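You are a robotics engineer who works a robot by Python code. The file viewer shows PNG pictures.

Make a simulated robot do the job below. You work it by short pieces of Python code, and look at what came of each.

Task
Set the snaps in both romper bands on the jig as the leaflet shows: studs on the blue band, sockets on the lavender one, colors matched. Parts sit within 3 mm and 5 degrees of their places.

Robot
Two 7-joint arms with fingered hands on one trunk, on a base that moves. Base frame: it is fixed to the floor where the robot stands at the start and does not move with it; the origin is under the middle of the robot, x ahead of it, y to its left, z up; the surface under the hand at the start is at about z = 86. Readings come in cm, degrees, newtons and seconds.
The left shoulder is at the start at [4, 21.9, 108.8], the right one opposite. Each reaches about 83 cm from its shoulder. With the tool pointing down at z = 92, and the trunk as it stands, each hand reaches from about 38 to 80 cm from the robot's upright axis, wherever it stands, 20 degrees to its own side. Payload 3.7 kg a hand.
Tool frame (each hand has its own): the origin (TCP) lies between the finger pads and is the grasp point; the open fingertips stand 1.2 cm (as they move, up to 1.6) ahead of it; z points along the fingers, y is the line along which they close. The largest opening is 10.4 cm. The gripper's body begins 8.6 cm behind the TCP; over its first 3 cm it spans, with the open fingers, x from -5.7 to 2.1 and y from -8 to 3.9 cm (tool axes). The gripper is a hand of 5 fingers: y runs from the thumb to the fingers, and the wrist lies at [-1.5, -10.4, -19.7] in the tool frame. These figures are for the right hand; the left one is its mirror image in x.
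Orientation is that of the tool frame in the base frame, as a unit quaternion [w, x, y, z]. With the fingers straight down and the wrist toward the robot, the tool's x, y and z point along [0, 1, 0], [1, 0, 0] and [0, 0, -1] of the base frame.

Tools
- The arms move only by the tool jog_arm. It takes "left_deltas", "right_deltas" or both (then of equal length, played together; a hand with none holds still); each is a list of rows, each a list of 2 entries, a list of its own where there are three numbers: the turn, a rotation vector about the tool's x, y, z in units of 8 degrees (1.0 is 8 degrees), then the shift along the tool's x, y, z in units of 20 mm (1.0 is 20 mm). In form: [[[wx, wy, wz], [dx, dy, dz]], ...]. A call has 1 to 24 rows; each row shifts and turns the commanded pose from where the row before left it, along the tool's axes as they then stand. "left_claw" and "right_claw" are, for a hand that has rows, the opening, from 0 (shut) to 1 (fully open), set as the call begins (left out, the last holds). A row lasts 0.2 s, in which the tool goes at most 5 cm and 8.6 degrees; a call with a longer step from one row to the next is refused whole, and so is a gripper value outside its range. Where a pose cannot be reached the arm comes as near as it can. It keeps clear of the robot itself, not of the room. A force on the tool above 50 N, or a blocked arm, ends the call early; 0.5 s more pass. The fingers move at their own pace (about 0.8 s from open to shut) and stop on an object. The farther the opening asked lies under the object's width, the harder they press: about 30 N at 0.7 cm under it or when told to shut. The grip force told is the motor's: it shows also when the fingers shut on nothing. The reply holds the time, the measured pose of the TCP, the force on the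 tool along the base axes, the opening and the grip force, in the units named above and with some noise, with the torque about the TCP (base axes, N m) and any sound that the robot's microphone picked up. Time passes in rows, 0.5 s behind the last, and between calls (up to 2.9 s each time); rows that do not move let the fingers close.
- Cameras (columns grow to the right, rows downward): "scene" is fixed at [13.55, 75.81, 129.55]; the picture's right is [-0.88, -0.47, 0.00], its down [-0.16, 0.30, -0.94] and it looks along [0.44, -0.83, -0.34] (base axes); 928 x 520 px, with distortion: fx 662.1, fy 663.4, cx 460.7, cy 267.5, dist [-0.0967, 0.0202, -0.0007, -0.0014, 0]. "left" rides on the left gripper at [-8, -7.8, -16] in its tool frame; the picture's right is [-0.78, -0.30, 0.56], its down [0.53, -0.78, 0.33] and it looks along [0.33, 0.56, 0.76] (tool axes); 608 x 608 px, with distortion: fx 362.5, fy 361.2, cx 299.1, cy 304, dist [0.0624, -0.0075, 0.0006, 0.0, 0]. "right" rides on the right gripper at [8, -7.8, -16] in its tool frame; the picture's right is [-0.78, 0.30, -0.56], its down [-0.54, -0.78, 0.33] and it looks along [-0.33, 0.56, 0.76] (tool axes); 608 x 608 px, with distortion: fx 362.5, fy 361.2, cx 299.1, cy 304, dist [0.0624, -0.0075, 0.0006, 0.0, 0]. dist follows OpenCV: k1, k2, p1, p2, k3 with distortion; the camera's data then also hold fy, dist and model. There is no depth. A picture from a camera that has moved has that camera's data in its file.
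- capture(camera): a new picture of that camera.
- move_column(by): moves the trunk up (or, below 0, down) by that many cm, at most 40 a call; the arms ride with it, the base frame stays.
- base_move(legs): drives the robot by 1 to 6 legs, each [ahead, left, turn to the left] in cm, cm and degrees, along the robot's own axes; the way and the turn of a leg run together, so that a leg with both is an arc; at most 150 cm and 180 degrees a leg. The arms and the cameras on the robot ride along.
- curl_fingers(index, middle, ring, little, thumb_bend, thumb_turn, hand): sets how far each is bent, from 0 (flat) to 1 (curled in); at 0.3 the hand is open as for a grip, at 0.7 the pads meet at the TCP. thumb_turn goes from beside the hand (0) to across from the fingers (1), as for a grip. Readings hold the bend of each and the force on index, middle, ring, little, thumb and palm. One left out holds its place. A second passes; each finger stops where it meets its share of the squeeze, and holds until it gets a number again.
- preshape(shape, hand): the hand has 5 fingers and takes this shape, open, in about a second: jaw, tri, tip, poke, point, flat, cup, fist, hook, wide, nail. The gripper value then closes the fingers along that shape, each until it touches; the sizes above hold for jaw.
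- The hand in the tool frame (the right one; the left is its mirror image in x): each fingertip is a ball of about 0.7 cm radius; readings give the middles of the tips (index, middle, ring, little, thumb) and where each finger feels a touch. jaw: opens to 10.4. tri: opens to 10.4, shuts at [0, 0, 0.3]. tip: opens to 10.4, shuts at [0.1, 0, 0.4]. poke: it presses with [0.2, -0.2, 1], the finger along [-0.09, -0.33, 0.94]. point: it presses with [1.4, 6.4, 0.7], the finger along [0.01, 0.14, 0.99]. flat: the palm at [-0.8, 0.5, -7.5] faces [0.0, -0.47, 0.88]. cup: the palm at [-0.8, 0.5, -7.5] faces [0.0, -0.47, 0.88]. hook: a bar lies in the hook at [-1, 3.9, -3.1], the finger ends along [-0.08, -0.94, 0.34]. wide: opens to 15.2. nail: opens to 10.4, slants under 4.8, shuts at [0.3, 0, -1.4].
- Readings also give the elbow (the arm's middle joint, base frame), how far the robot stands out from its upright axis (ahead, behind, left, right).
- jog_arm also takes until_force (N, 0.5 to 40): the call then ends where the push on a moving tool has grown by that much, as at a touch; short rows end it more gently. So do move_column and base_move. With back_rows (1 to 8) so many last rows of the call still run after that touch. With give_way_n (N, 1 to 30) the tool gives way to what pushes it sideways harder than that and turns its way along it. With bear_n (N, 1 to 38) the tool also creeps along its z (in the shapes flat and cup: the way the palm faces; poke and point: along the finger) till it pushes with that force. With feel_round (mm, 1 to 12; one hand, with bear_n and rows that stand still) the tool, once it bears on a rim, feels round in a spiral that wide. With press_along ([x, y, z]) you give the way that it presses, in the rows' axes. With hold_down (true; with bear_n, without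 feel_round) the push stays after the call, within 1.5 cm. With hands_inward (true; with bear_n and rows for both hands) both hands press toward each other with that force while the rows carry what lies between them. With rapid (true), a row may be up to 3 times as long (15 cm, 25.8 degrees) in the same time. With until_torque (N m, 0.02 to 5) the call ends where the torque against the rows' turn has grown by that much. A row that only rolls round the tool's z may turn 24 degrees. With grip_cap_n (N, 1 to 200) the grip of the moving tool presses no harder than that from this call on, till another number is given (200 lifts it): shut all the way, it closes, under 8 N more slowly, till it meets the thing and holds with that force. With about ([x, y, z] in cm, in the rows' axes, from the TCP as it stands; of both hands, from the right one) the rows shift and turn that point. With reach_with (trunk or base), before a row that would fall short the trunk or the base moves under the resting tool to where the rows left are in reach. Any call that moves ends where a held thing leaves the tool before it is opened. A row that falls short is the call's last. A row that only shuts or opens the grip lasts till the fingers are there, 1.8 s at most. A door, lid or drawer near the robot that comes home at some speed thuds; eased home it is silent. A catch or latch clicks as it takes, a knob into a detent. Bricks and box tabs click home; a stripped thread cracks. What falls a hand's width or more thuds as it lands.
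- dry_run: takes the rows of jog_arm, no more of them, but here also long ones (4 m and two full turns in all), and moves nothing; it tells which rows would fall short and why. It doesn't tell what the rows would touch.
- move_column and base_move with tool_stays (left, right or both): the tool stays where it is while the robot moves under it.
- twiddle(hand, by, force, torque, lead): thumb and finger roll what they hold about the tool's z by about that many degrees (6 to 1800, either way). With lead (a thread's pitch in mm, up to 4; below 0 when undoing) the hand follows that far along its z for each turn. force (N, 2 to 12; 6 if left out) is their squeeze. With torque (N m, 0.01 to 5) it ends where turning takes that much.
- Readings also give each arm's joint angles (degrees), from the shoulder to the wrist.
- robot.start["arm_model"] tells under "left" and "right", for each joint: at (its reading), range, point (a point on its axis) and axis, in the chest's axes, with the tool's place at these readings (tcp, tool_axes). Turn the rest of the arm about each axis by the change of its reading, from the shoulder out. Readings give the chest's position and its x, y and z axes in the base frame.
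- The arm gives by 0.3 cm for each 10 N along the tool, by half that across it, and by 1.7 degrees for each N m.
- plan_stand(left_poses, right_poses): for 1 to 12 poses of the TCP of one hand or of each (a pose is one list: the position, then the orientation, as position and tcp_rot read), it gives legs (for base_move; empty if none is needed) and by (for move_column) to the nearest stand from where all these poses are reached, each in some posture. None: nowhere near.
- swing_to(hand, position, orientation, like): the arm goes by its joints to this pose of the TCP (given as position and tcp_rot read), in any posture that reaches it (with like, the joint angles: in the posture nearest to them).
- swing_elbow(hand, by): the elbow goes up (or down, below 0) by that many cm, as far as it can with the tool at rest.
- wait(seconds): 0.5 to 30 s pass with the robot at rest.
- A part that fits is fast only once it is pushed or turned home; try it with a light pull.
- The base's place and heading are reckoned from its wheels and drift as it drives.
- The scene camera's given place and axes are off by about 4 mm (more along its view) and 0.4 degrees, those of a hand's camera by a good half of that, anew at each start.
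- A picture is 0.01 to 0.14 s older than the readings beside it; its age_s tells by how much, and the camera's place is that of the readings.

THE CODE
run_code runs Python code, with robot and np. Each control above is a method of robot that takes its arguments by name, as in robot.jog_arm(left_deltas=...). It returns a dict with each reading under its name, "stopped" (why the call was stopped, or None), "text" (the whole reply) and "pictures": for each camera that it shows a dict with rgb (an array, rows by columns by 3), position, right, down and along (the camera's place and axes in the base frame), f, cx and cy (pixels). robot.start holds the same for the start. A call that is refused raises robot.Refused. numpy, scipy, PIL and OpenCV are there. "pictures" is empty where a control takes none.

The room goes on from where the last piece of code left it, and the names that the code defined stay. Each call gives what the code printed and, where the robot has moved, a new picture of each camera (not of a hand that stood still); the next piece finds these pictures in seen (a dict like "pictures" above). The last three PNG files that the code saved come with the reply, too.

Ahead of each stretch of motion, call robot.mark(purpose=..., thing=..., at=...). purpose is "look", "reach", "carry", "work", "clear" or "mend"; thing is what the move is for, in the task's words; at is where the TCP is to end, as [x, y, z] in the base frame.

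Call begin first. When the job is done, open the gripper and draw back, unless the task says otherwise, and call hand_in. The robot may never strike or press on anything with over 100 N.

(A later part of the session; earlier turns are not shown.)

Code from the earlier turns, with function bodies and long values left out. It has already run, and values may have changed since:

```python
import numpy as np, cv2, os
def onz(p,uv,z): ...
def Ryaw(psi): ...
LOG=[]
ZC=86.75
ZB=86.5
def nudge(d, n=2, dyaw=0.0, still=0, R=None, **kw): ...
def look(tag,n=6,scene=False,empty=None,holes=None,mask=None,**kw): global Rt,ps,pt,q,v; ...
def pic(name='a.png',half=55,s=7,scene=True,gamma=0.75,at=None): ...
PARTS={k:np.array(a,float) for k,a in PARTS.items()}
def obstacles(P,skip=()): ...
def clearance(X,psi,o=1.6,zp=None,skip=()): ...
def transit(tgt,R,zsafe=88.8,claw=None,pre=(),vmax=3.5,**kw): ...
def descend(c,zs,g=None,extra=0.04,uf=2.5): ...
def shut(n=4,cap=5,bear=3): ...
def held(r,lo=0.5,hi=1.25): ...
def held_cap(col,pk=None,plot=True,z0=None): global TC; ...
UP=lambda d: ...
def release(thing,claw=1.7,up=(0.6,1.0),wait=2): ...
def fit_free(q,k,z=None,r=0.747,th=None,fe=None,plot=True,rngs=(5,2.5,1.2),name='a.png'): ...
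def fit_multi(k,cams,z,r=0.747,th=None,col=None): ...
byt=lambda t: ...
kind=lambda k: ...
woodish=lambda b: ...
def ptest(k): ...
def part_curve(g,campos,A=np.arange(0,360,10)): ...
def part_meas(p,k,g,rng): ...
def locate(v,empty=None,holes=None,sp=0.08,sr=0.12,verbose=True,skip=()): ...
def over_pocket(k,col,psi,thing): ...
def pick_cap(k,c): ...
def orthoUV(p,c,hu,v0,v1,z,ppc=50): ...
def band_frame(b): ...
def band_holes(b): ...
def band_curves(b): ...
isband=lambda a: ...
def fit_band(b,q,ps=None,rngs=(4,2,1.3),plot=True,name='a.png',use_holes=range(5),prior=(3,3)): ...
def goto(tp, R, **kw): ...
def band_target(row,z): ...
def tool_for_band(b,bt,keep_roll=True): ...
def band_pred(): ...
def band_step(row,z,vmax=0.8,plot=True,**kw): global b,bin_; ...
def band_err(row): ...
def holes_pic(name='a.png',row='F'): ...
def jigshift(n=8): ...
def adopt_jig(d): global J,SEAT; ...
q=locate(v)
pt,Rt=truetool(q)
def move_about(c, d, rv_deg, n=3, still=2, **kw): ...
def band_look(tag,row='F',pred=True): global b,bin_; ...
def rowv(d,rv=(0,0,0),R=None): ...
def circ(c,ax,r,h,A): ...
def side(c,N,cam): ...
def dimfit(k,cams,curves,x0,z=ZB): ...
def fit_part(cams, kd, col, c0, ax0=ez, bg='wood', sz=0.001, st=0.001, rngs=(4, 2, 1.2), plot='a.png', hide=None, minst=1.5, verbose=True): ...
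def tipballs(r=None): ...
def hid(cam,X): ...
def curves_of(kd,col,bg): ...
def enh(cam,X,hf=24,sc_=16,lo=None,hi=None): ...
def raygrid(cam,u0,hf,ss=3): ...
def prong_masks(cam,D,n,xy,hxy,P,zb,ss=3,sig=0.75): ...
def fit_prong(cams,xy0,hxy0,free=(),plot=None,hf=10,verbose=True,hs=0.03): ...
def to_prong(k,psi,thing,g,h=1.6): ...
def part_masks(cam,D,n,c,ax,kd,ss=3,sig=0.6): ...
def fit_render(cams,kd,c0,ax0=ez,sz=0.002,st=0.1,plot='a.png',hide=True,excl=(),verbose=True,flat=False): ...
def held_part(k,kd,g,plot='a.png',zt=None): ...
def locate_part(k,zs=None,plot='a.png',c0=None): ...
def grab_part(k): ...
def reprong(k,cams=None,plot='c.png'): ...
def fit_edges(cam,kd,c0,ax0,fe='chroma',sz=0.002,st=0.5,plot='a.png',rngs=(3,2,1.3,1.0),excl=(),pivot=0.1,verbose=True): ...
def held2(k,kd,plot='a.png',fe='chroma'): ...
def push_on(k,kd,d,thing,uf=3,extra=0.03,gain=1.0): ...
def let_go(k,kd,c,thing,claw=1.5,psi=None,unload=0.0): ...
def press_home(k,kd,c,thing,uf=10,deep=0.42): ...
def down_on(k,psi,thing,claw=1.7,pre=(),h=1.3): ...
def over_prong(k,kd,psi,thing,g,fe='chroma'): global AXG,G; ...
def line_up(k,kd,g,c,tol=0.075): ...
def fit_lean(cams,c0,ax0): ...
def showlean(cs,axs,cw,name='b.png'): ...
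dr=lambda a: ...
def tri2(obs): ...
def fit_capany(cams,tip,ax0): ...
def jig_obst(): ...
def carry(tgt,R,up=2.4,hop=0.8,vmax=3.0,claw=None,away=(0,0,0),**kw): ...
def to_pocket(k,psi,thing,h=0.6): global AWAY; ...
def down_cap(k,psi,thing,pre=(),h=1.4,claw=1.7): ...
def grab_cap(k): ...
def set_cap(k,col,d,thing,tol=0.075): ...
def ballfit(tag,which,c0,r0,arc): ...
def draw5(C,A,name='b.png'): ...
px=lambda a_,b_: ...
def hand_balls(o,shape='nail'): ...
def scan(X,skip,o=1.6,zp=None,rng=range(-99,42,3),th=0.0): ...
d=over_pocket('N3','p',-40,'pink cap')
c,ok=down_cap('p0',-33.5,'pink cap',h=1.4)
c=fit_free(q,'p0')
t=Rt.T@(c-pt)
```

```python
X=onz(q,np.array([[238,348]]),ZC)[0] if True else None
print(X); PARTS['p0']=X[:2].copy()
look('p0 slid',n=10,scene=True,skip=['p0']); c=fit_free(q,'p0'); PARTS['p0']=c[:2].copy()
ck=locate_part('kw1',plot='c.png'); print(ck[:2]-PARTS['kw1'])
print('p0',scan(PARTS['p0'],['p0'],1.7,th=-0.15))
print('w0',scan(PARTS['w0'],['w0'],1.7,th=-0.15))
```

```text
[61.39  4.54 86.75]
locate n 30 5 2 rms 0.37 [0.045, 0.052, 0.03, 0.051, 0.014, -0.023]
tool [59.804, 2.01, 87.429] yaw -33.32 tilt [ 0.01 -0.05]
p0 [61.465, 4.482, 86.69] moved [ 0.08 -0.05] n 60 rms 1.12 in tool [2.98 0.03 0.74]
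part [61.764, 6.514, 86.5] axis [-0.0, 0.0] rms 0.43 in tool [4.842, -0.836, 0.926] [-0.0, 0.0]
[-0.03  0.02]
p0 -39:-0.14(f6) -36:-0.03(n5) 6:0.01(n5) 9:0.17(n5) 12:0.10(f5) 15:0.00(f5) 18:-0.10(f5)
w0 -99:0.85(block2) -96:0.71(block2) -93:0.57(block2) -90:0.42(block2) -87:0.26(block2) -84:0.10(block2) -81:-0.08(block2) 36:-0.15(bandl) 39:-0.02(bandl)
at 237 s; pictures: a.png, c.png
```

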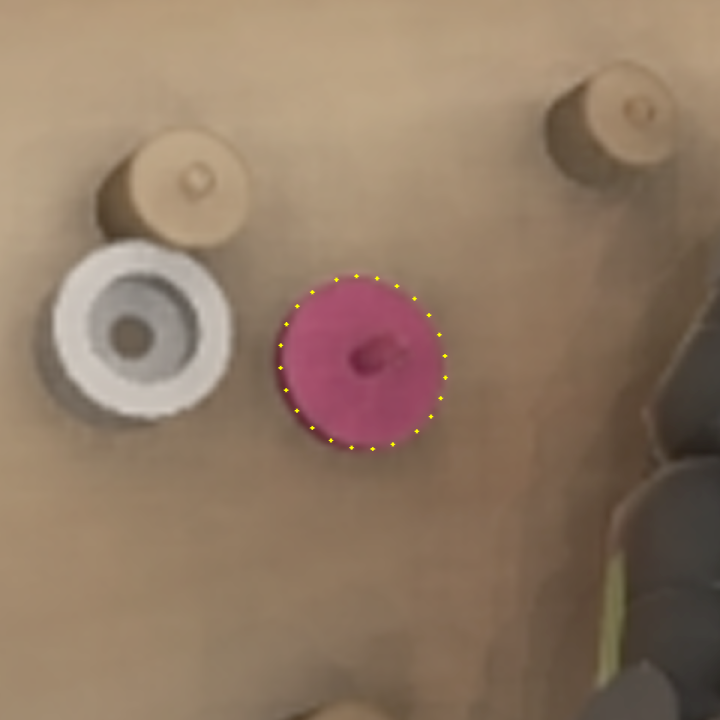

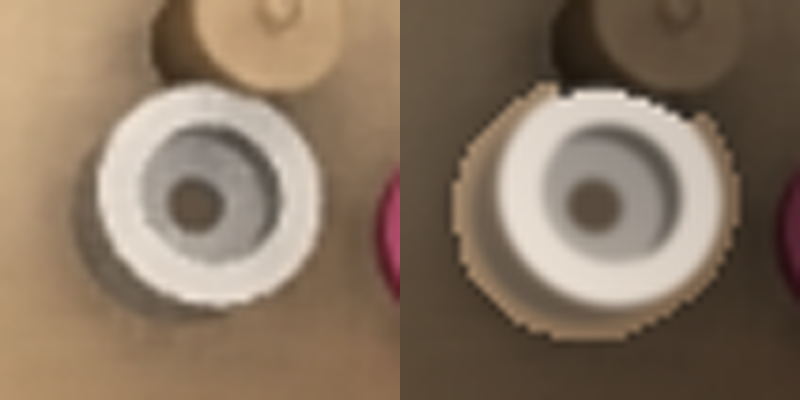

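```python
print(scan(PARTS['p0'],['p0'],1.6,rng=np.arange(4,18,1),th=-0.15))
# all shuts on the board
for i,l in enumerate(LOG):
    if 'right_opening' in l and 'right_touch' in l and l['right_touch'][0] is not None and l['right_touch'][4] is not None:
        print(i,round(l['time'],1) if 'time' in l else '',np.round(l['right_position'],1),l['right_opening'],l['right_finger forces'][0],l['right_finger forces'][4],l['right_touch'][0],l['right_touch'][4])
```

```text
4:-0.10(n5) 5:-0.05(n5) 6:0.01(n5) 7:0.06(n5) 8:0.11(n5) 9:0.17(n5) 10:0.16(f5) 11:0.13(f5) 12:0.10(f5) 13:0.06(f5) 14:0.03(f5) 15:-0.00(f5) 16:-0.03(f5) 17:-0.07(f5)
6  [58.2 12.6 86.2] 0.98 5.0 5.9 [0.39, 0.62, -0.85] [0.25, -0.92, -0.86]
7  [49.8 14.4 87.4] 0.88 4.4 6.5 [0.13, 0.65, -0.91] [0.28, -0.88, -0.91]
8  [49.7 14.3 87.2] 0.89 6.1 6.9 [0.16, 0.75, -0.8] [0.25, -0.92, -0.83]
9  [49.7 14.3 87.2] 0.89 7.3 7.5 [0.28, 0.77, -0.8] [0.16, -0.88, -0.91]
13  [53.8 18.7 86. ] 1.07 4.3 4.7 [0.23, 0.68, -0.92] [0.34, -0.83, -0.92]
14  [49.9 10.4 87.3] 0.86 3.8 3.8 [0.32, 0.57, -0.8] [0.34, -0.84, -0.87]
15  [50.  10.  87.2] 0.85 4.1 4.5 [0.34, 0.66, -0.69] [0.39, -0.78, -0.86]
16  [50.  10.  87.2] 0.85 4.5 4.8 [0.23, 0.65, -0.79] [0.26, -0.85, -0.76]
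20  [68.  -4.  86.1] 1.07 4.2 3.5 [0.46, 0.68, -0.88] [0.57, -0.79, -0.81]
21  [50.7  6.1 87.4] 0.98 2.1 2.0 [0.48, 0.7, -0.81] [0.56, -0.72, -0.83]
22  [50.6  5.8 86.9] 0.99 1.9 2.6 [0.5, 0.54, -0.78] [0.55, -0.84, -0.83]
23  [50.6  5.8 86.9] 1.03 2.2 2.6 [0.41, 0.7, -0.86] [0.65, -0.8, -0.92]
28  [ 60.9 -12.6  87. ] 1.01 4.3 4.4 [0.15, 0.58, -0.8] [0.19, -0.68, -0.82]
29  [51.3  1.9 87.5] 1.01 4.1 3.9 [0.1, 0.61, -0.81] [0.19, -0.84, -0.77]
30  [51.3  2.  87.2] 1.01 4.0 3.9 [0.25, 0.66, -0.85] [0.18, -0.82, -0.82]
31  [51.6  2.  87. ] 1.01 5.2 4.3 [0.28, 0.89, -0.79] [0.19, -0.8, -0.8]
35  [58.5 -8.1 86.2] 0.93 5.8 5.3 [0.39, 0.57, -0.89] [0.54, -0.89, -0.9]
36  [52.2 -2.2 87.7] 0.8 2.7 2.6 [0.42, 0.62, -0.76] [0.53, -0.9, -0.84]
37  [52.1 -2.4 87.1] 0.8 5.0 3.3 [0.52, 0.82, -0.69] [0.48, -0.84, -0.7]
38  [52.  -2.2 87.2] 0.82 5.7 4.7 [0.54, 0.79, -0.78] [0.5, -0.92, -0.7]
49  [65.3 19.9 87.2] 2.86 5.9 5.8 [0.04, 1.75, -1.03] [0.29, -1.7, -1.01]
50  [65.3 19.9 88.6] 2.74 5.1 3.7 [0.2, 1.78, -0.82] [0.03, -1.73, -0.75]
51  [51.   6.5 89. ] 1.88 15.2 5.7 [0.17, 1.57, -0.88] [0.17, -1.24, -0.87]
52  [50.3  6.1 88.2] 1.88 15.2 5.8 [0.22, 1.6, -0.94] [0.11, -1.09, -0.78]
53  [50.5  6.2 87.7] 1.88 15.1 5.7 [0.28, 1.62, -0.87] [0.12, -1.26, -0.89]
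54  [50.4  6.3 87.3] 1.88 15.2 5.8 [0.31, 1.6, -0.81] [0.15, -1.25, -0.83]
55  [50.4  6.2 87.1] 1.88 15.1 6.3 [0.34, 1.6, -0.88] [-0.03, -1.36, -0.79]
58  [50.3  6.2 87. ] 2.61 22.6 4.0 [-0.03, 2.13, -0.86] [-0.13, -2.29, -0.76]
59  [50.2  6.2 87. ] 4.02 33.2 0.4 [-0.01, 2.91, -1.1] [-0.35, -2.78, -0.64]
61  [50.2  6.2 87.1] 3.61 19.8 3.2 [-0.04, 2.77, -0.88] [-0.33, -2.85, -0.77]
62  [50.1  6.2 86.9] 3.49 19.4 11.0 [0.02, 2.62, -0.86] [-0.35, -2.84, -0.77]
63  [50.3  6.4 87. ] 3.58 10.6 20.6 [0.02, 2.59, -0.89] [-0.24, -2.9, -0.72]
65  [50.3  6.4 86.9] 4.3 1.1 18.9 [0.02, 2.38, -0.84] [-0.24, -3.03, -0.77]
66  [50.5  6.3 86.9] 4.32 3.0 2.6 [0.5, 2.4, -0.74] [-0.32, -2.41, -0.73]
71  [56.3 23.2 86.2] 0.77 7.0 5.9 [0.34, 0.68, -0.72] [0.21, -0.94, -0.82]
72  [49.8 14.6 88.9] 0.75 4.5 4.9 [0.2, 0.5, -0.81] [0.22, -0.78, -0.84]
73  [49.7 14.1 88. ] 0.75 4.4 4.8 [0.25, 0.52, -0.83] [0.19, -0.81, -0.82]
74  [49.6 14.3 87.8] 0.75 4.5 4.9 [0.13, 0.46, -0.86] [0.16, -0.82, -0.78]
75  [49.7 14.4 87.4] 0.62 4.0 4.5 [0.24, 0.42, -0.87] [0.43, -0.94, -0.8]
76  [49.6 14.4 87.3] 0.26 4.1 1.7 [0.48, 0.26, -0.93] [0.25, -0.7, -0.76]
80  [61.4 20.6 86.2] 0.75 4.7 4.0 [0.34, 0.76, -0.74] [0.43, -0.9, -0.87]
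81  [50.8 10.  89.9] 0.71 2.8 2.7 [0.22, 0.42, -0.64] [0.38, -0.83, -0.84]
82  [50.7 10.2 88.1] 0.71 3.0 2.9 [0.24, 0.51, -0.66] [0.41, -0.76, -0.87]
83  [50.7 10.2 87.8] 0.71 2.8 2.8 [0.16, 0.49, -0.7] [0.43, -0.8, -0.87]
84  [50.7 10.2 87.3] 0.72 5.9 3.7 [0.24, 0.69, -0.72] [0.4, -0.81, -0.8]
85  [50.7 10.2 87.2] 0.8 8.7 4.9 [0.42, 0.96, -0.75] [0.41, -0.8, -0.81]
90  [66.6  3.3 86.2] 0.84 4.9 4.3 [0.28, 0.67, -0.81] [0.06, -0.77, -0.78]
91  [51.2  6.1 90. ] 0.77 3.4 3.6 [0.33, 0.47, -0.67] [0.28, -0.82, -0.67]
92  [51.4  6.2 88. ] 0.77 3.4 3.7 [0.31, 0.5, -0.72] [0.13, -0.78, -0.76]
93  [51.2  6.2 87.8] 0.77 3.4 3.5 [0.27, 0.5, -0.68] [0.19, -0.78, -0.69]
94  [51.2  6.3 87.4] 0.77 3.2 3.1 [0.47, 0.49, -0.68] [0.48, -0.8, -0.84]
99  [63.9 16.9 86.2] 0.84 4.4 3.1 [0.47, 0.82, -0.75] [0.16, -0.74, -0.8]
100  [52.2  1.7 90.1] 0.66 3.9 3.5 [0.28, 0.48, -0.71] [0.23, -0.88, -0.72]
101  [52.1  2.  87.9] 0.66 4.0 3.5 [0.19, 0.52, -0.68] [0.16, -0.93, -0.65]
102  [52.2  1.9 87.8] 0.66 4.0 3.5 [0.31, 0.46, -0.66] [0.19, -0.92, -0.63]
103  [52.1  1.8 87.9] 0.66 4.0 3.5 [0.28, 0.51, -0.7] [0.22, -0.91, -0.7]
104  [52.1  1.7 87.3] 0.41 4.5 4.5 [0.43, 0.39, -0.75] [0.05, -0.54, -0.83]
108  [ 63.9 -11.5  86. ] 0.85 5.0 4.7 [0.4, 0.69, -0.77] [0.15, -0.84, -0.82]
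118  [67.8 -5.5 86.2] 0.86 4.7 3.0 [0.4, 0.77, -0.78] [0.25, -0.75, -0.82]
119  [52.8 -2.2 90. ] 0.66 3.5 3.7 [0.16, 0.52, -0.79] [0.09, -0.85, -0.81]
120  [52.6 -2.2 88. ] 0.66 3.6 3.8 [0.15, 0.44, -0.86] [0.06, -0.82, -0.79]
121  [52.4 -2.3 88. ] 0.65 3.4 3.6 [0.04, 0.38, -0.67] [0.25, -1.0, -0.69]
122  [52.6 -2.2 87.8] 0.65 3.5 3.5 [0.12, 0.39, -0.72] [0.27, -0.88, -0.72]
123  [52.8 -2.2 87.3] 0.68 4.7 5.6 [0.11, 0.47, -0.76] [0.15, -0.91, -0.87]
128  [68.8 -9.2 86. ] 1.01 4.1 4.3 [0.32, 0.57, -0.92] [0.31, -0.87, -0.83]
129  [46.8 -3.  87.6] 0.97 2.9 2.8 [0.25, 0.57, -0.81] [0.31, -0.78, -0.75]
130  [46.9 -3.2 87. ] 0.92 5.0 3.6 [0.29, 0.9, -0.78] [0.26, -0.87, -0.76]
135  [57.   4.9 86.4] 0.91 3.6 3.5 [0.26, 0.58, -1.29] [0.24, -0.86, -1.34]
136  [45.3  4.8 88. ] 0.89 2.2 2.2 [0.39, 0.58, -0.73] [0.4, -0.77, -1.21]
137  [45.5  5.1 87.4] 0.89 2.2 2.1 [0.41, 0.57, -0.73] [0.34, -0.84, -1.12]
138  [45.3  5.2 87.2] 0.9 3.6 2.4 [0.56, 0.88, -0.68] [0.28, -0.84, -1.32]
143  [59.8 -2.5 86.2] 0.88 5.3 5.0 [0.35, 0.68, -0.83] [0.26, -0.91, -0.8]
144  [46.2  1.2 87.4] 0.83 4.0 3.8 [0.34, 0.56, -0.82] [0.35, -0.87, -0.63]
145  [46.1  0.9 87.1] 0.84 6.2 4.7 [0.38, 0.79, -0.7] [0.26, -0.92, -0.77]
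150  [59.8  1.8 86.2] 0.87 5.2 4.9 [0.28, 0.77, -0.81] [0.26, -0.88, -0.84]
at 237 s; pictures: none, as the robot has not moved
```

```python
GRIP=np.array([0.24,-0.08,-0.46])
R=Ryaw(9.5); tgt=np.r_[PARTS['p0'],ZB+1.45]-R@GRIP
robot.mark(purpose='mend',thing='pink cap',at=[float(a) for a in tgt-[0,0,1.45]])
r=transit(tgt,R,zsafe=87.95,claw=1.62/10.4)
look('p0 above2',skip=['p0']); c=fit_free(q,'p0',name='c.png'); pic('b.png')
```

```text
t 238.6 pos [61.51, 4.37, 87.65] F [0.0, -0.2, -0.5] M [0.02, 0.0, -0.03] open 1.69 grip 0.0 ff [0.0, 0.0, 0.0, 0.0, 0.0, 0.0] tips [0.32, 1.43, -1.43] [0.16, -1.57, -1.5] q [107.2, 44.6, -117.4, 97.9, -114.3, 52.5, -115.4] stopped None
    right joints allow a turn about the tool's z of : [130.0, -30.0]
locate n 31 1 2 rms 0.53 [0.058, -0.059, 0.088, -0.048, -0.074, 0.033]
tool [61.559, 4.318, 87.521] yaw 9.41 tilt [ 0.13 -0.19]
p0 [61.45, 4.502, 86.69] moved [-0.01  0.02] n 47 rms 1.27 in tool [ 0.2  -0.08  0.83]
at 239 s; pictures: scene, right, c.png, b.png
```

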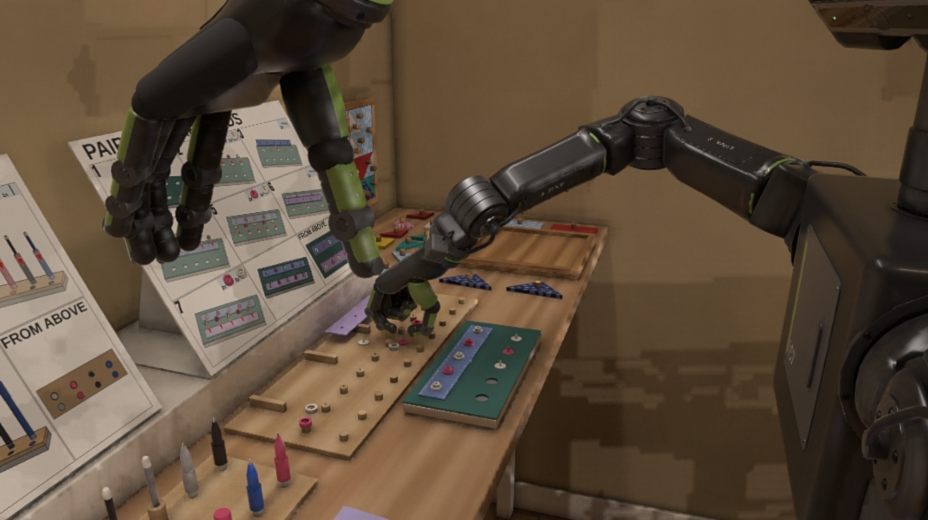

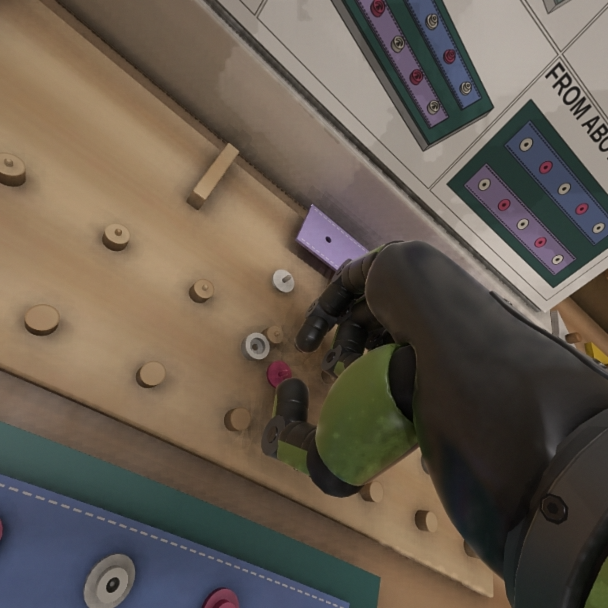

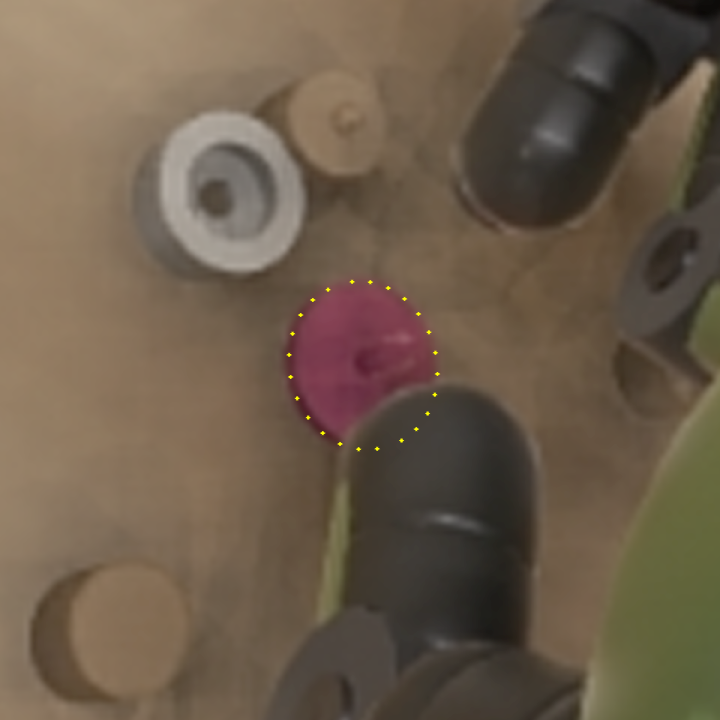

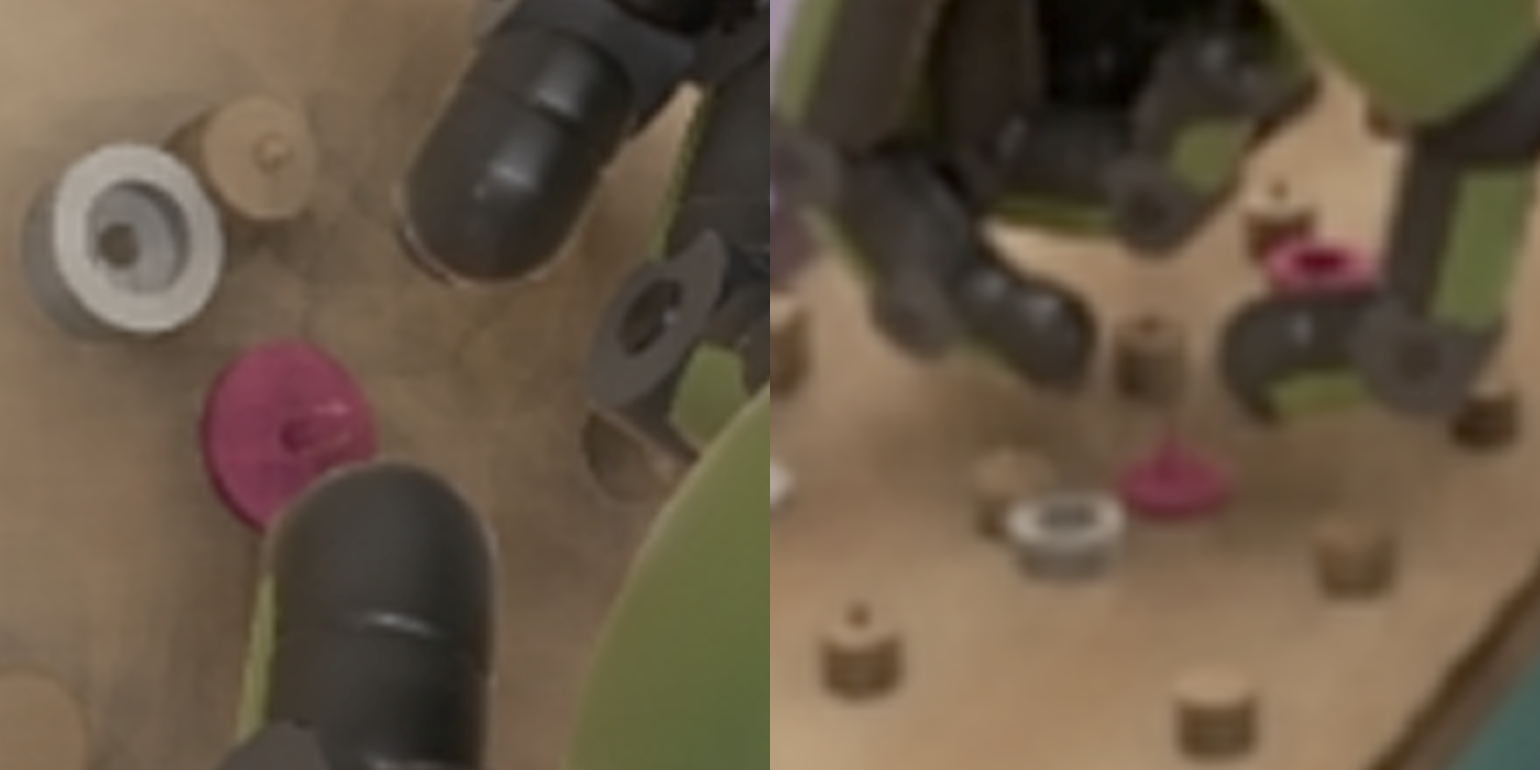

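```python
PARTS['p0']=c[:2].copy()
r=descend(c,ZB,g=np.array([0.21,-0.08,-0.46]),extra=0.0,uf=3); look('p0 down3',skip=['p0']); c=fit_free(q,'p0'); pic('b.png')
```

```text
move [ 0.01 -0.01 -1.48]
t 239.6 pos [61.6, 4.32, 86.2] F [-0.2, -0.2, 1.0] M [0.04, 0.01, 0.0] open 1.66 grip 0.1 ff [0.2, 0.1, 0.0, 0.0, 0.1, 0.1] tips [0.32, 1.43, -1.43] [0.16, -1.57, -1.5] q [105.5, 44.4, -117.8, 97.6, -116.4, 51.4, -114.0] stopped None
    right joints allow a turn about the tool's z of : [130.0, -30.0]
locate n 30 1 2 rms 0.54 [-0.025, -0.114, -0.019, -0.013, 0.011, -0.052]
tool [61.553, 4.285, 86.056] yaw 9.31 tilt [ 0.09 -0.09]
p0 [61.45, 4.503, 86.69] moved [-0.  0.] n 51 rms 1.65 in tool [ 0.23 -0.07 -0.63]
at 240 s; pictures: scene, right, a.png, b.png
```

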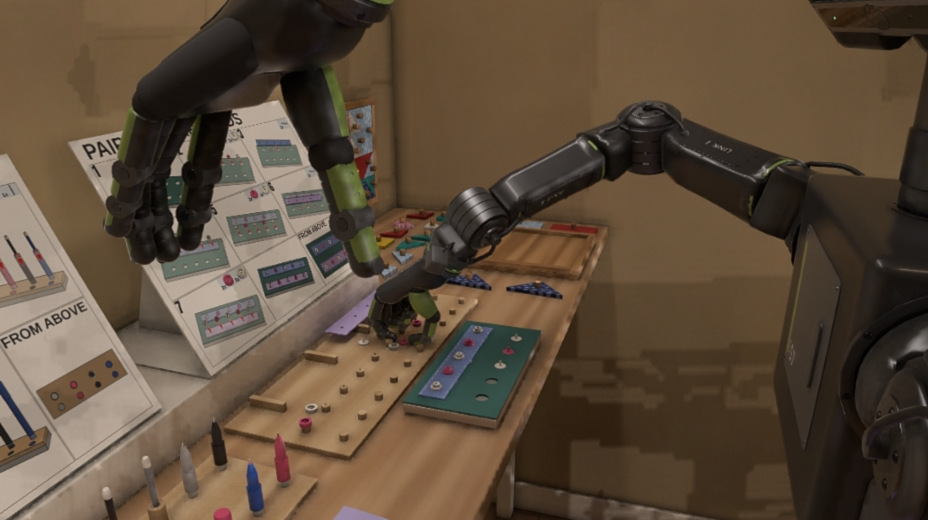

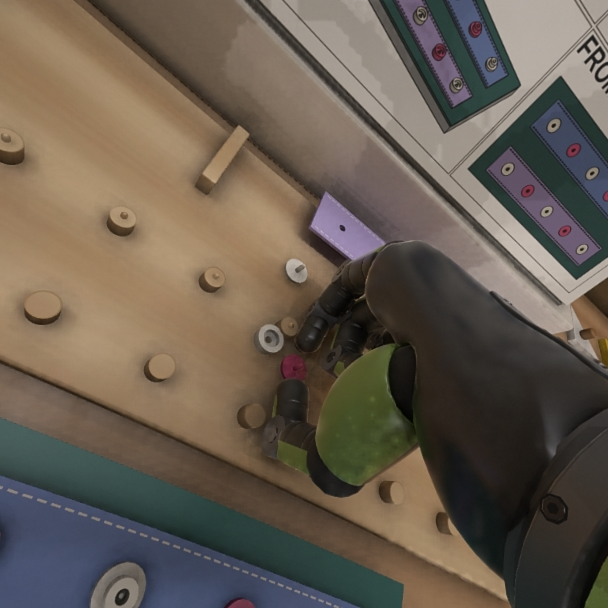

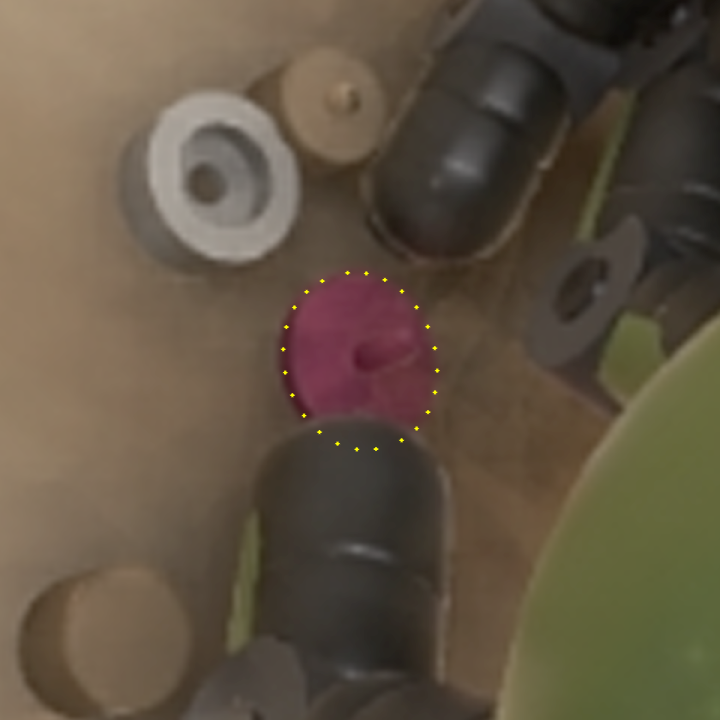

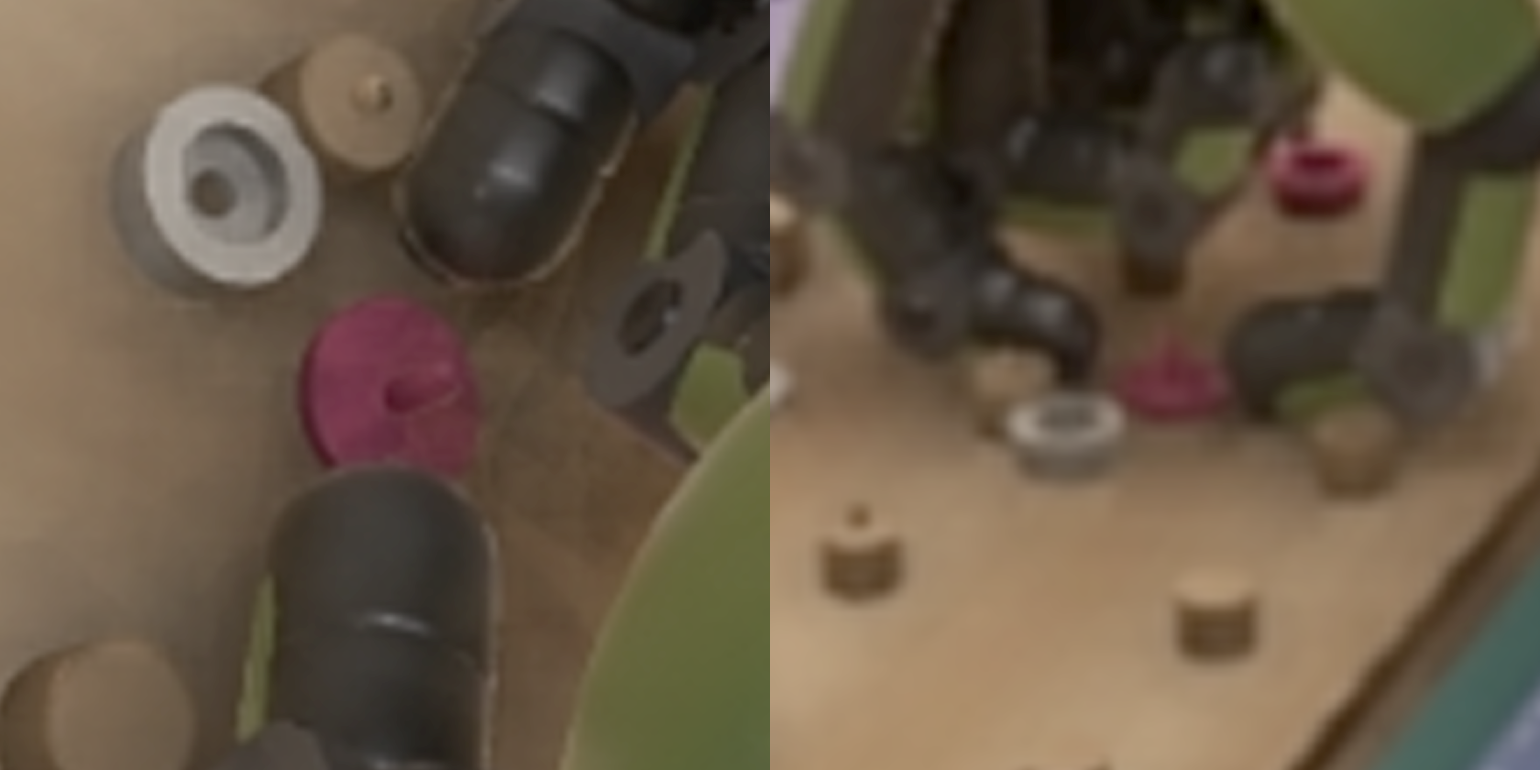

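```python
r=shut(cap=4); look('p0 shut',n=8,skip=['p0']); PARTS['p0']=c[:2].copy(); c=fit_free(q,'p0'); pic('b.png')
```

```text
t 241.5 pos [61.64, 4.36, 86.25] F [0.4, 1.6, 3.1] M [0.02, -0.02, 0.04] open 0.96 grip 3.9 ff [3.7, 0.0, 0.0, 0.2, 4.2, 0.0] tips [0.26, 1.13, -1.41] [0.11, -1.41, -1.44] q [105.4, 44.3, -117.7, 97.5, -116.4, 51.4, -114.0] stopped None
    right_mean force : [-0.06, -0.04, 3.24]
    right_touch : [[0.17, 0.58, -0.82], None, None, None, [0.22, -0.73, -0.75]]
    right joints allow a turn about the tool's z of : [130.0, -30.0]
locate n 30 1 2 rms 0.55 [-0.024, -0.107, -0.019, -0.031, -0.001, -0.062]
tool [61.593, 4.332, 86.102] yaw 9.28 tilt [ 0.17 -0.04]
p0 [61.464, 4.548, 86.69] moved [0.01 0.05] n 40 rms 0.59 in tool [ 0.23 -0.09 -0.59]
at 242 s; pictures: scene, right, a.png, b.png
```

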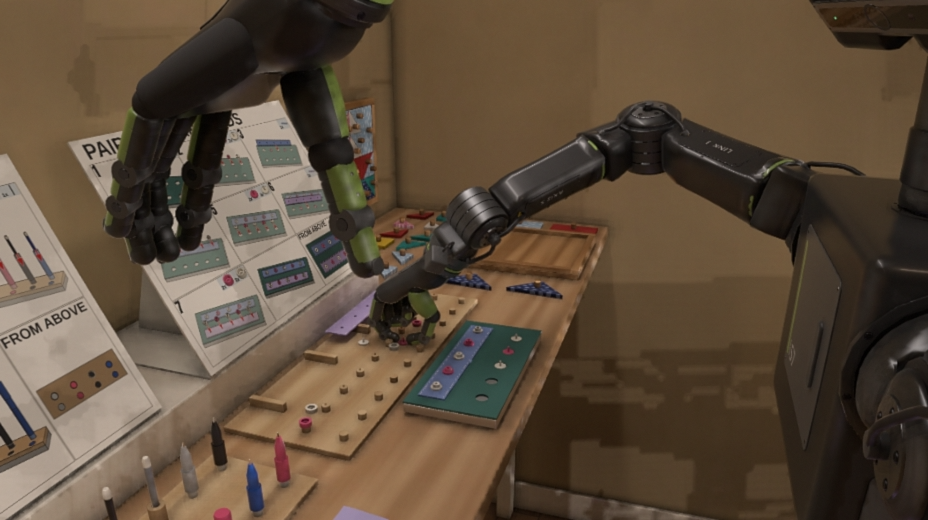

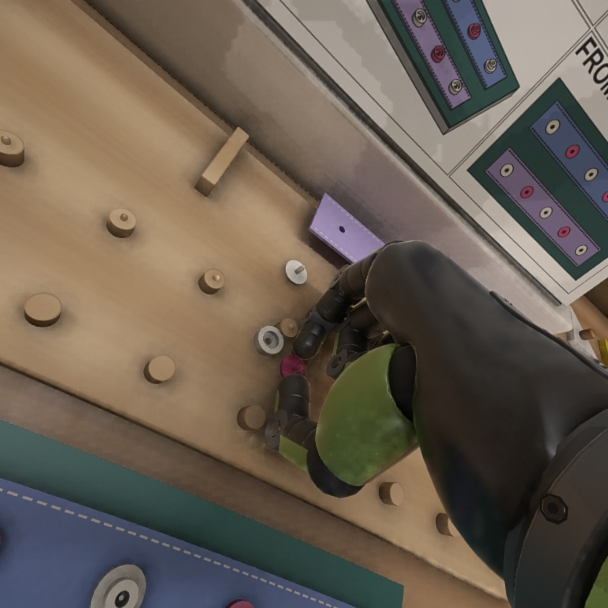

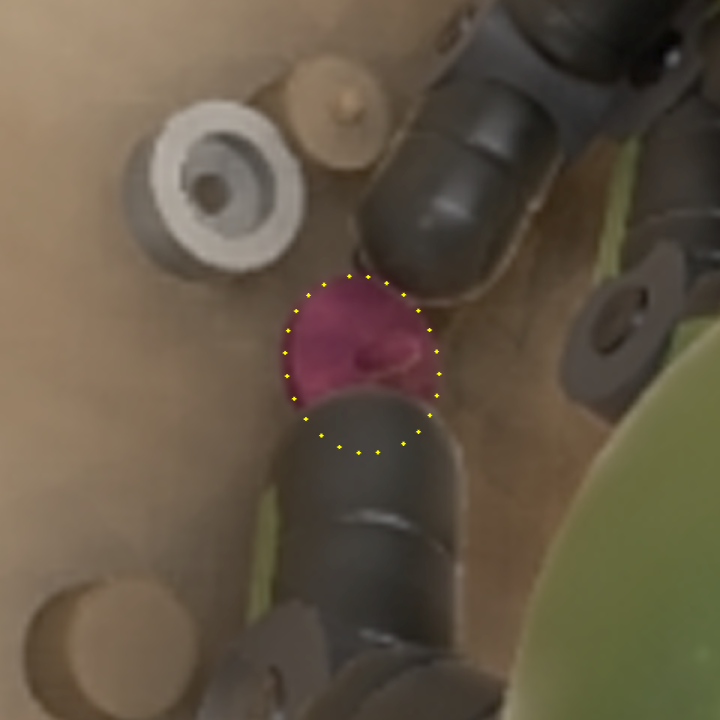

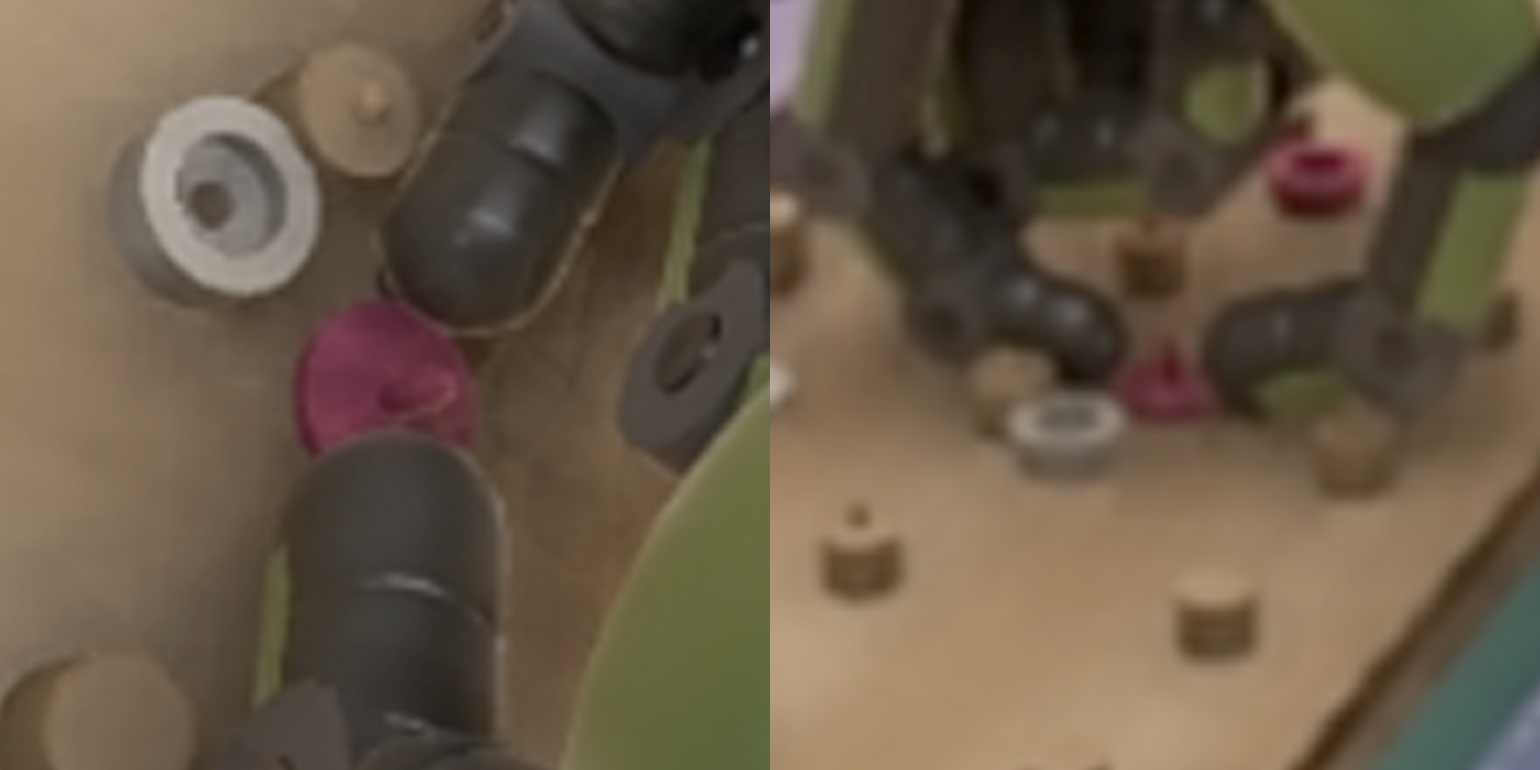

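```python
del PARTS['p0']; AWAY=np.zeros(3)
d=over_pocket('N1','p',-35,'pink cap')
```

```text
t 244.0 pos [44.69, 9.07, 87.8] F [0.0, -0.7, -0.6] M [0.03, -0.06, -0.02] open 0.9 grip 3.7 ff [2.8, 0.0, 0.1, 0.0, 2.8, 0.0] tips [0.26, 1.13, -1.41] [0.11, -1.41, -1.44] q [108.6, 29.4, -112.5, 124.0, -109.2, 96.8, -43.3] stopped None
    right_touch : [[0.22, 0.55, -0.77], None, None, None, [0.28, -0.89, -0.83]]
    right joints allow a turn about the tool's z of : [250.0, -100.0]
locate n 109 5 4 rms 0.40 [0.064, -0.101, 0.037, 0.06, 0.028, 0.023]
tool [44.837, 9.072, 87.746] yaw -34.76 tilt [-0.28  0.22]
cap in tool [0.31, -0.179, -0.68] tilt [ 0.17 -0.98] rms 0.71 36 base [44.87, 9.427, 88.426]
d [ 0.14  0.22 -0.8 ]
t 244.7 pos [44.98, 9.2, 86.93] F [-0.8, -0.7, 3.2] M [-0.01, -0.03, 0.0] open 0.89 grip 3.7 ff [5.3, 0.0, 0.0, 0.0, 3.3, 0.1] tips [0.26, 1.13, -1.41] [0.11, -1.41, -1.44] q [107.5, 28.8, -113.1, 123.3, -110.3, 96.4, -42.8] stopped None
    right_touch : [[0.36, 0.97, -0.72], None, None, None, [0.2, -0.89, -0.83]]
    right joints allow a turn about the tool's z of : [250.0, -90.0]
locate n 108 4 4 rms 0.44 [0.003, -0.042, -0.033, 0.067, -0.091, -0.073]
tool [45.006, 9.282, 86.94] yaw -34.85 tilt [-0.22  0.16]
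cap in tool [0.303, -0.193, -0.677] tilt [-0.81  0.08] rms 0.40 35 base [45.023, 9.638, 87.618]
d [-0.02  0.01 -0.05]
at 245 s; pictures: scene, right, a.png
```

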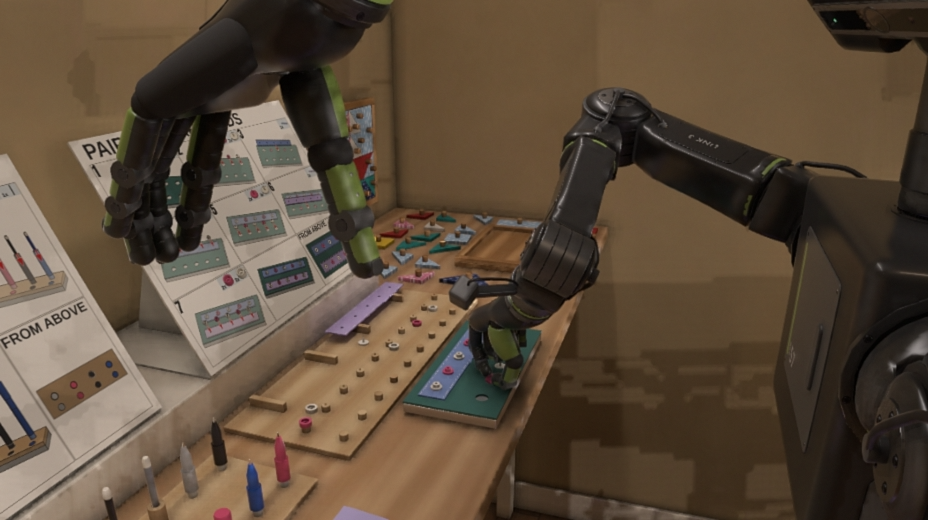

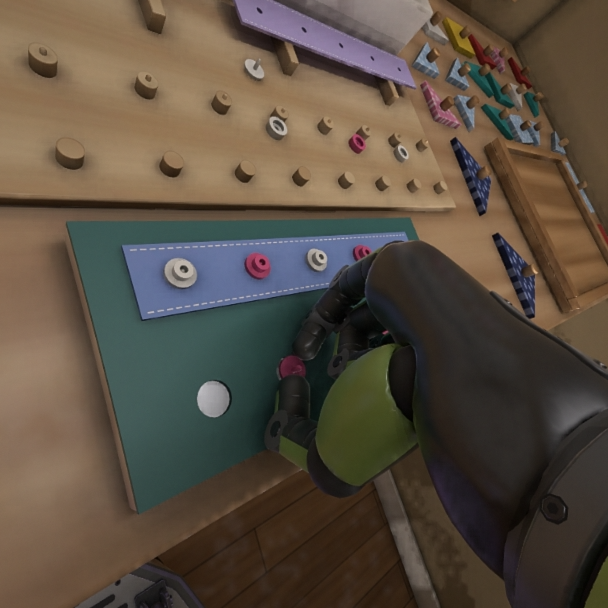

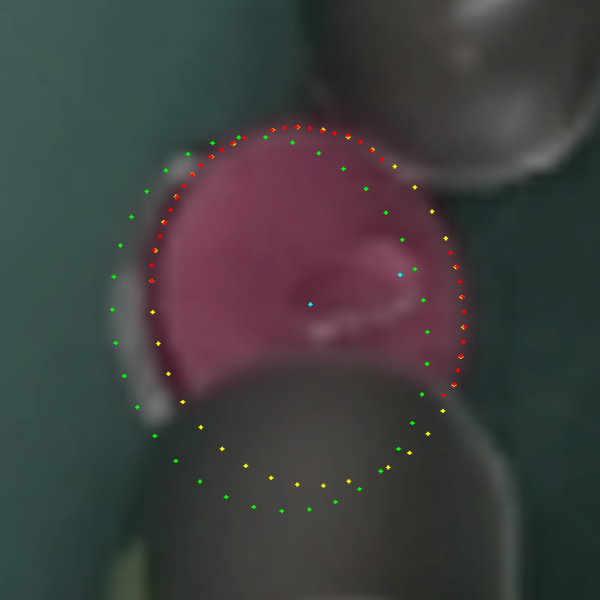

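```python
set_cap('N1','p',d,'pink cap')
p1_=np.array([78.18,-6.2,94.86]); nl=np.array([-0.86,-0.16,0.48]); nl/=np.linalg.norm(nl)
for psi in (-93,-90,-88,-86):
    R=Ryaw(psi); tp=np.r_[PARTS['w0'],ZB]-R@GRIP
    print(psi,clearance(PARTS['w0'],psi,1.66,None,['w0']),'cam',(tp+R@[8,-7.8,-16]-p1_)@nl)
```

```text
t 246.5 pos [44.93, 9.24, 88.38] F [0.0, 0.8, -0.9] M [-0.02, -0.01, -0.03] open 1.66 grip 0.0 ff [0.1, 0.0, 0.0, 0.1, 0.0, 0.1] tips [0.33, 1.6, -1.28] [0.27, -1.69, -1.46] q [108.9, 29.1, -111.9, 123.3, -108.5, 97.1, -43.8] stopped None
    right joints allow a turn about the tool's z of : [250.0, -100.0]
locate n 107 5 4 rms 0.50 [-0.049, 0.018, 0.014, -0.057, -0.006, 0.032]
tool [44.996, 9.352, 88.219] yaw -34.78 tilt [-0.29  0.19]
N1 off [0.046, 0.024, 0.02] tilt [-1.32 -2.7 ] n [np.int64(36), np.int64(36)] rms 0.82
-93 (np.float64(0.5708562695027986), 'block2') cam 3.178880514116166
-90 (np.float64(0.4132035015861202), 'block2') cam 3.45112994504517
-88 (np.float64(0.3075092763790541), 'block2') cam 3.64474772442129
-86 (np.float64(0.20142613324802228), 'block2') cam 3.847786533552853
at 247 s; pictures: scene, right, b.png
```

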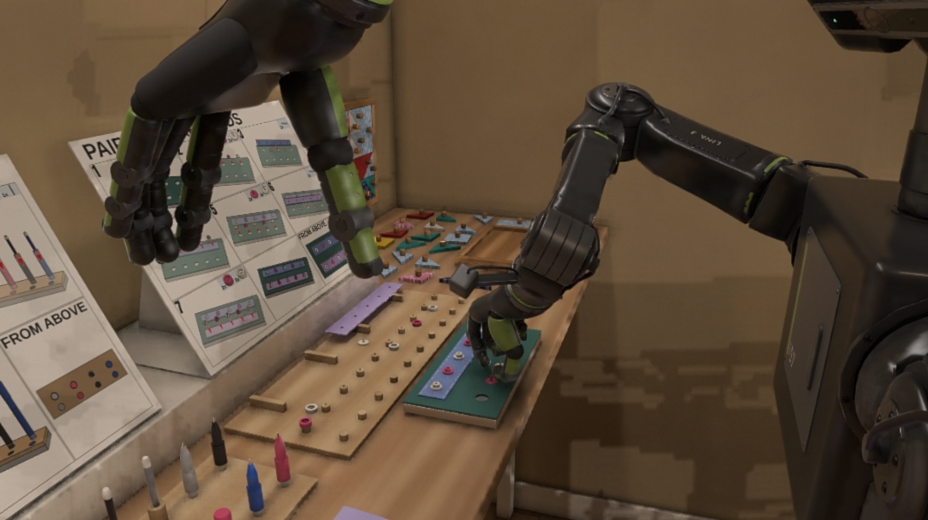

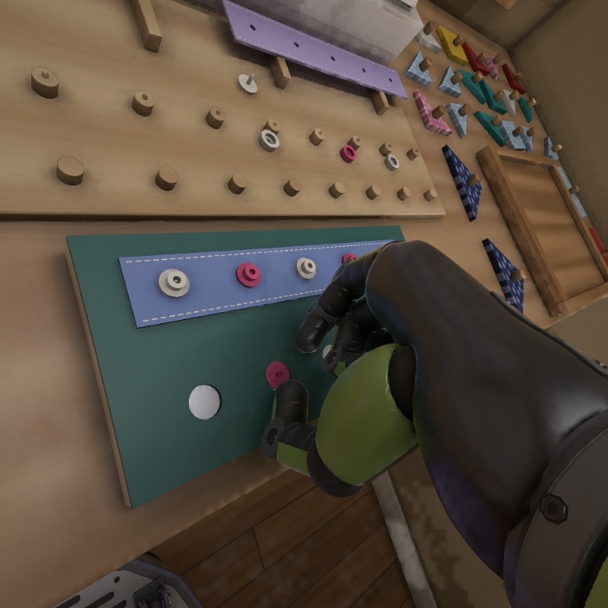

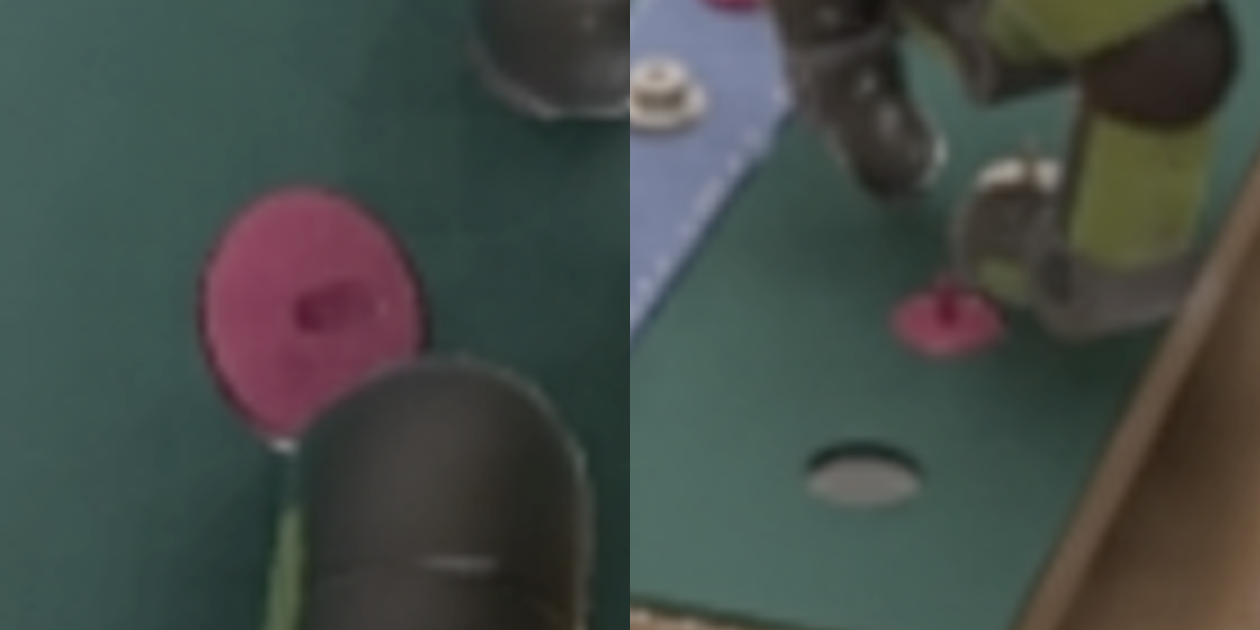

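```python
GRIP=np.array([0.22,-0.08,-0.46])
c,ok=down_cap('w0',-88.5,'white cap',h=1.45,claw=1.66); print(ok); pic('b.png')
```

```text
t 248.8 pos [66.08, 7.09, 87.72] F [0.5, -0.2, 0.6] M [0.04, 0.0, 0.0] open 1.67 grip 0.0 ff [0.0, 0.1, 0.0, 0.1, 0.0, 0.0] tips [0.33, 1.6, -1.28] [0.27, -1.69, -1.46] q [94.7, 1.6, -112.6, 32.2, -98.8, 103.8, -56.1] stopped None
    right joints allow a turn about the tool's z of : [0.0, -120.0]
locate n 0 5 1 rms 0.56 [-0.109, -0.103, -0.018, 0.043, 0.017, 0.01]
tool [66.202, 7.049, 87.651] yaw -88.62 tilt [ 0.15 -0.21]
w0 [66.445, 7.299, 86.73] moved [-0.03 -0.  ] n 46 rms 0.99 in tool [ 0.25 -0.25  0.92]
move [ 0.03  0.16 -1.61]
t 250.0 pos [66.18, 7.45, 86.13] F [-0.8, -0.2, 1.3] M [-0.02, 0.0, 0.01] open 1.71 grip 0.0 ff [2.1, 0.1, 0.0, 0.0, 0.1, 0.0] tips [0.28, 1.61, -1.43] [0.27, -1.69, -1.46] q [92.8, 0.3, -113.0, 29.9, -99.2, 102.4, -56.2] stopped None
    right_touch : [[0.73, 1.16, -0.75], None, None, None, None]
    right joints allow a turn about the tool's z of : [0.0, -120.0]
locate n 0 5 1 rms 0.35 [0.0, -0.038, 0.005, 0.01, -0.066, 0.066]
tool [66.307, 7.359, 86.059] yaw -88.59 tilt [ 0.26 -0.21]
w0 [66.437, 7.289, 86.73] moved [-0.01 -0.01] n 55 rms 0.90 in tool [ 0.13  0.08 -0.67]
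True
at 250 s; pictures: scene, right, c.png, a.png, b.png
```

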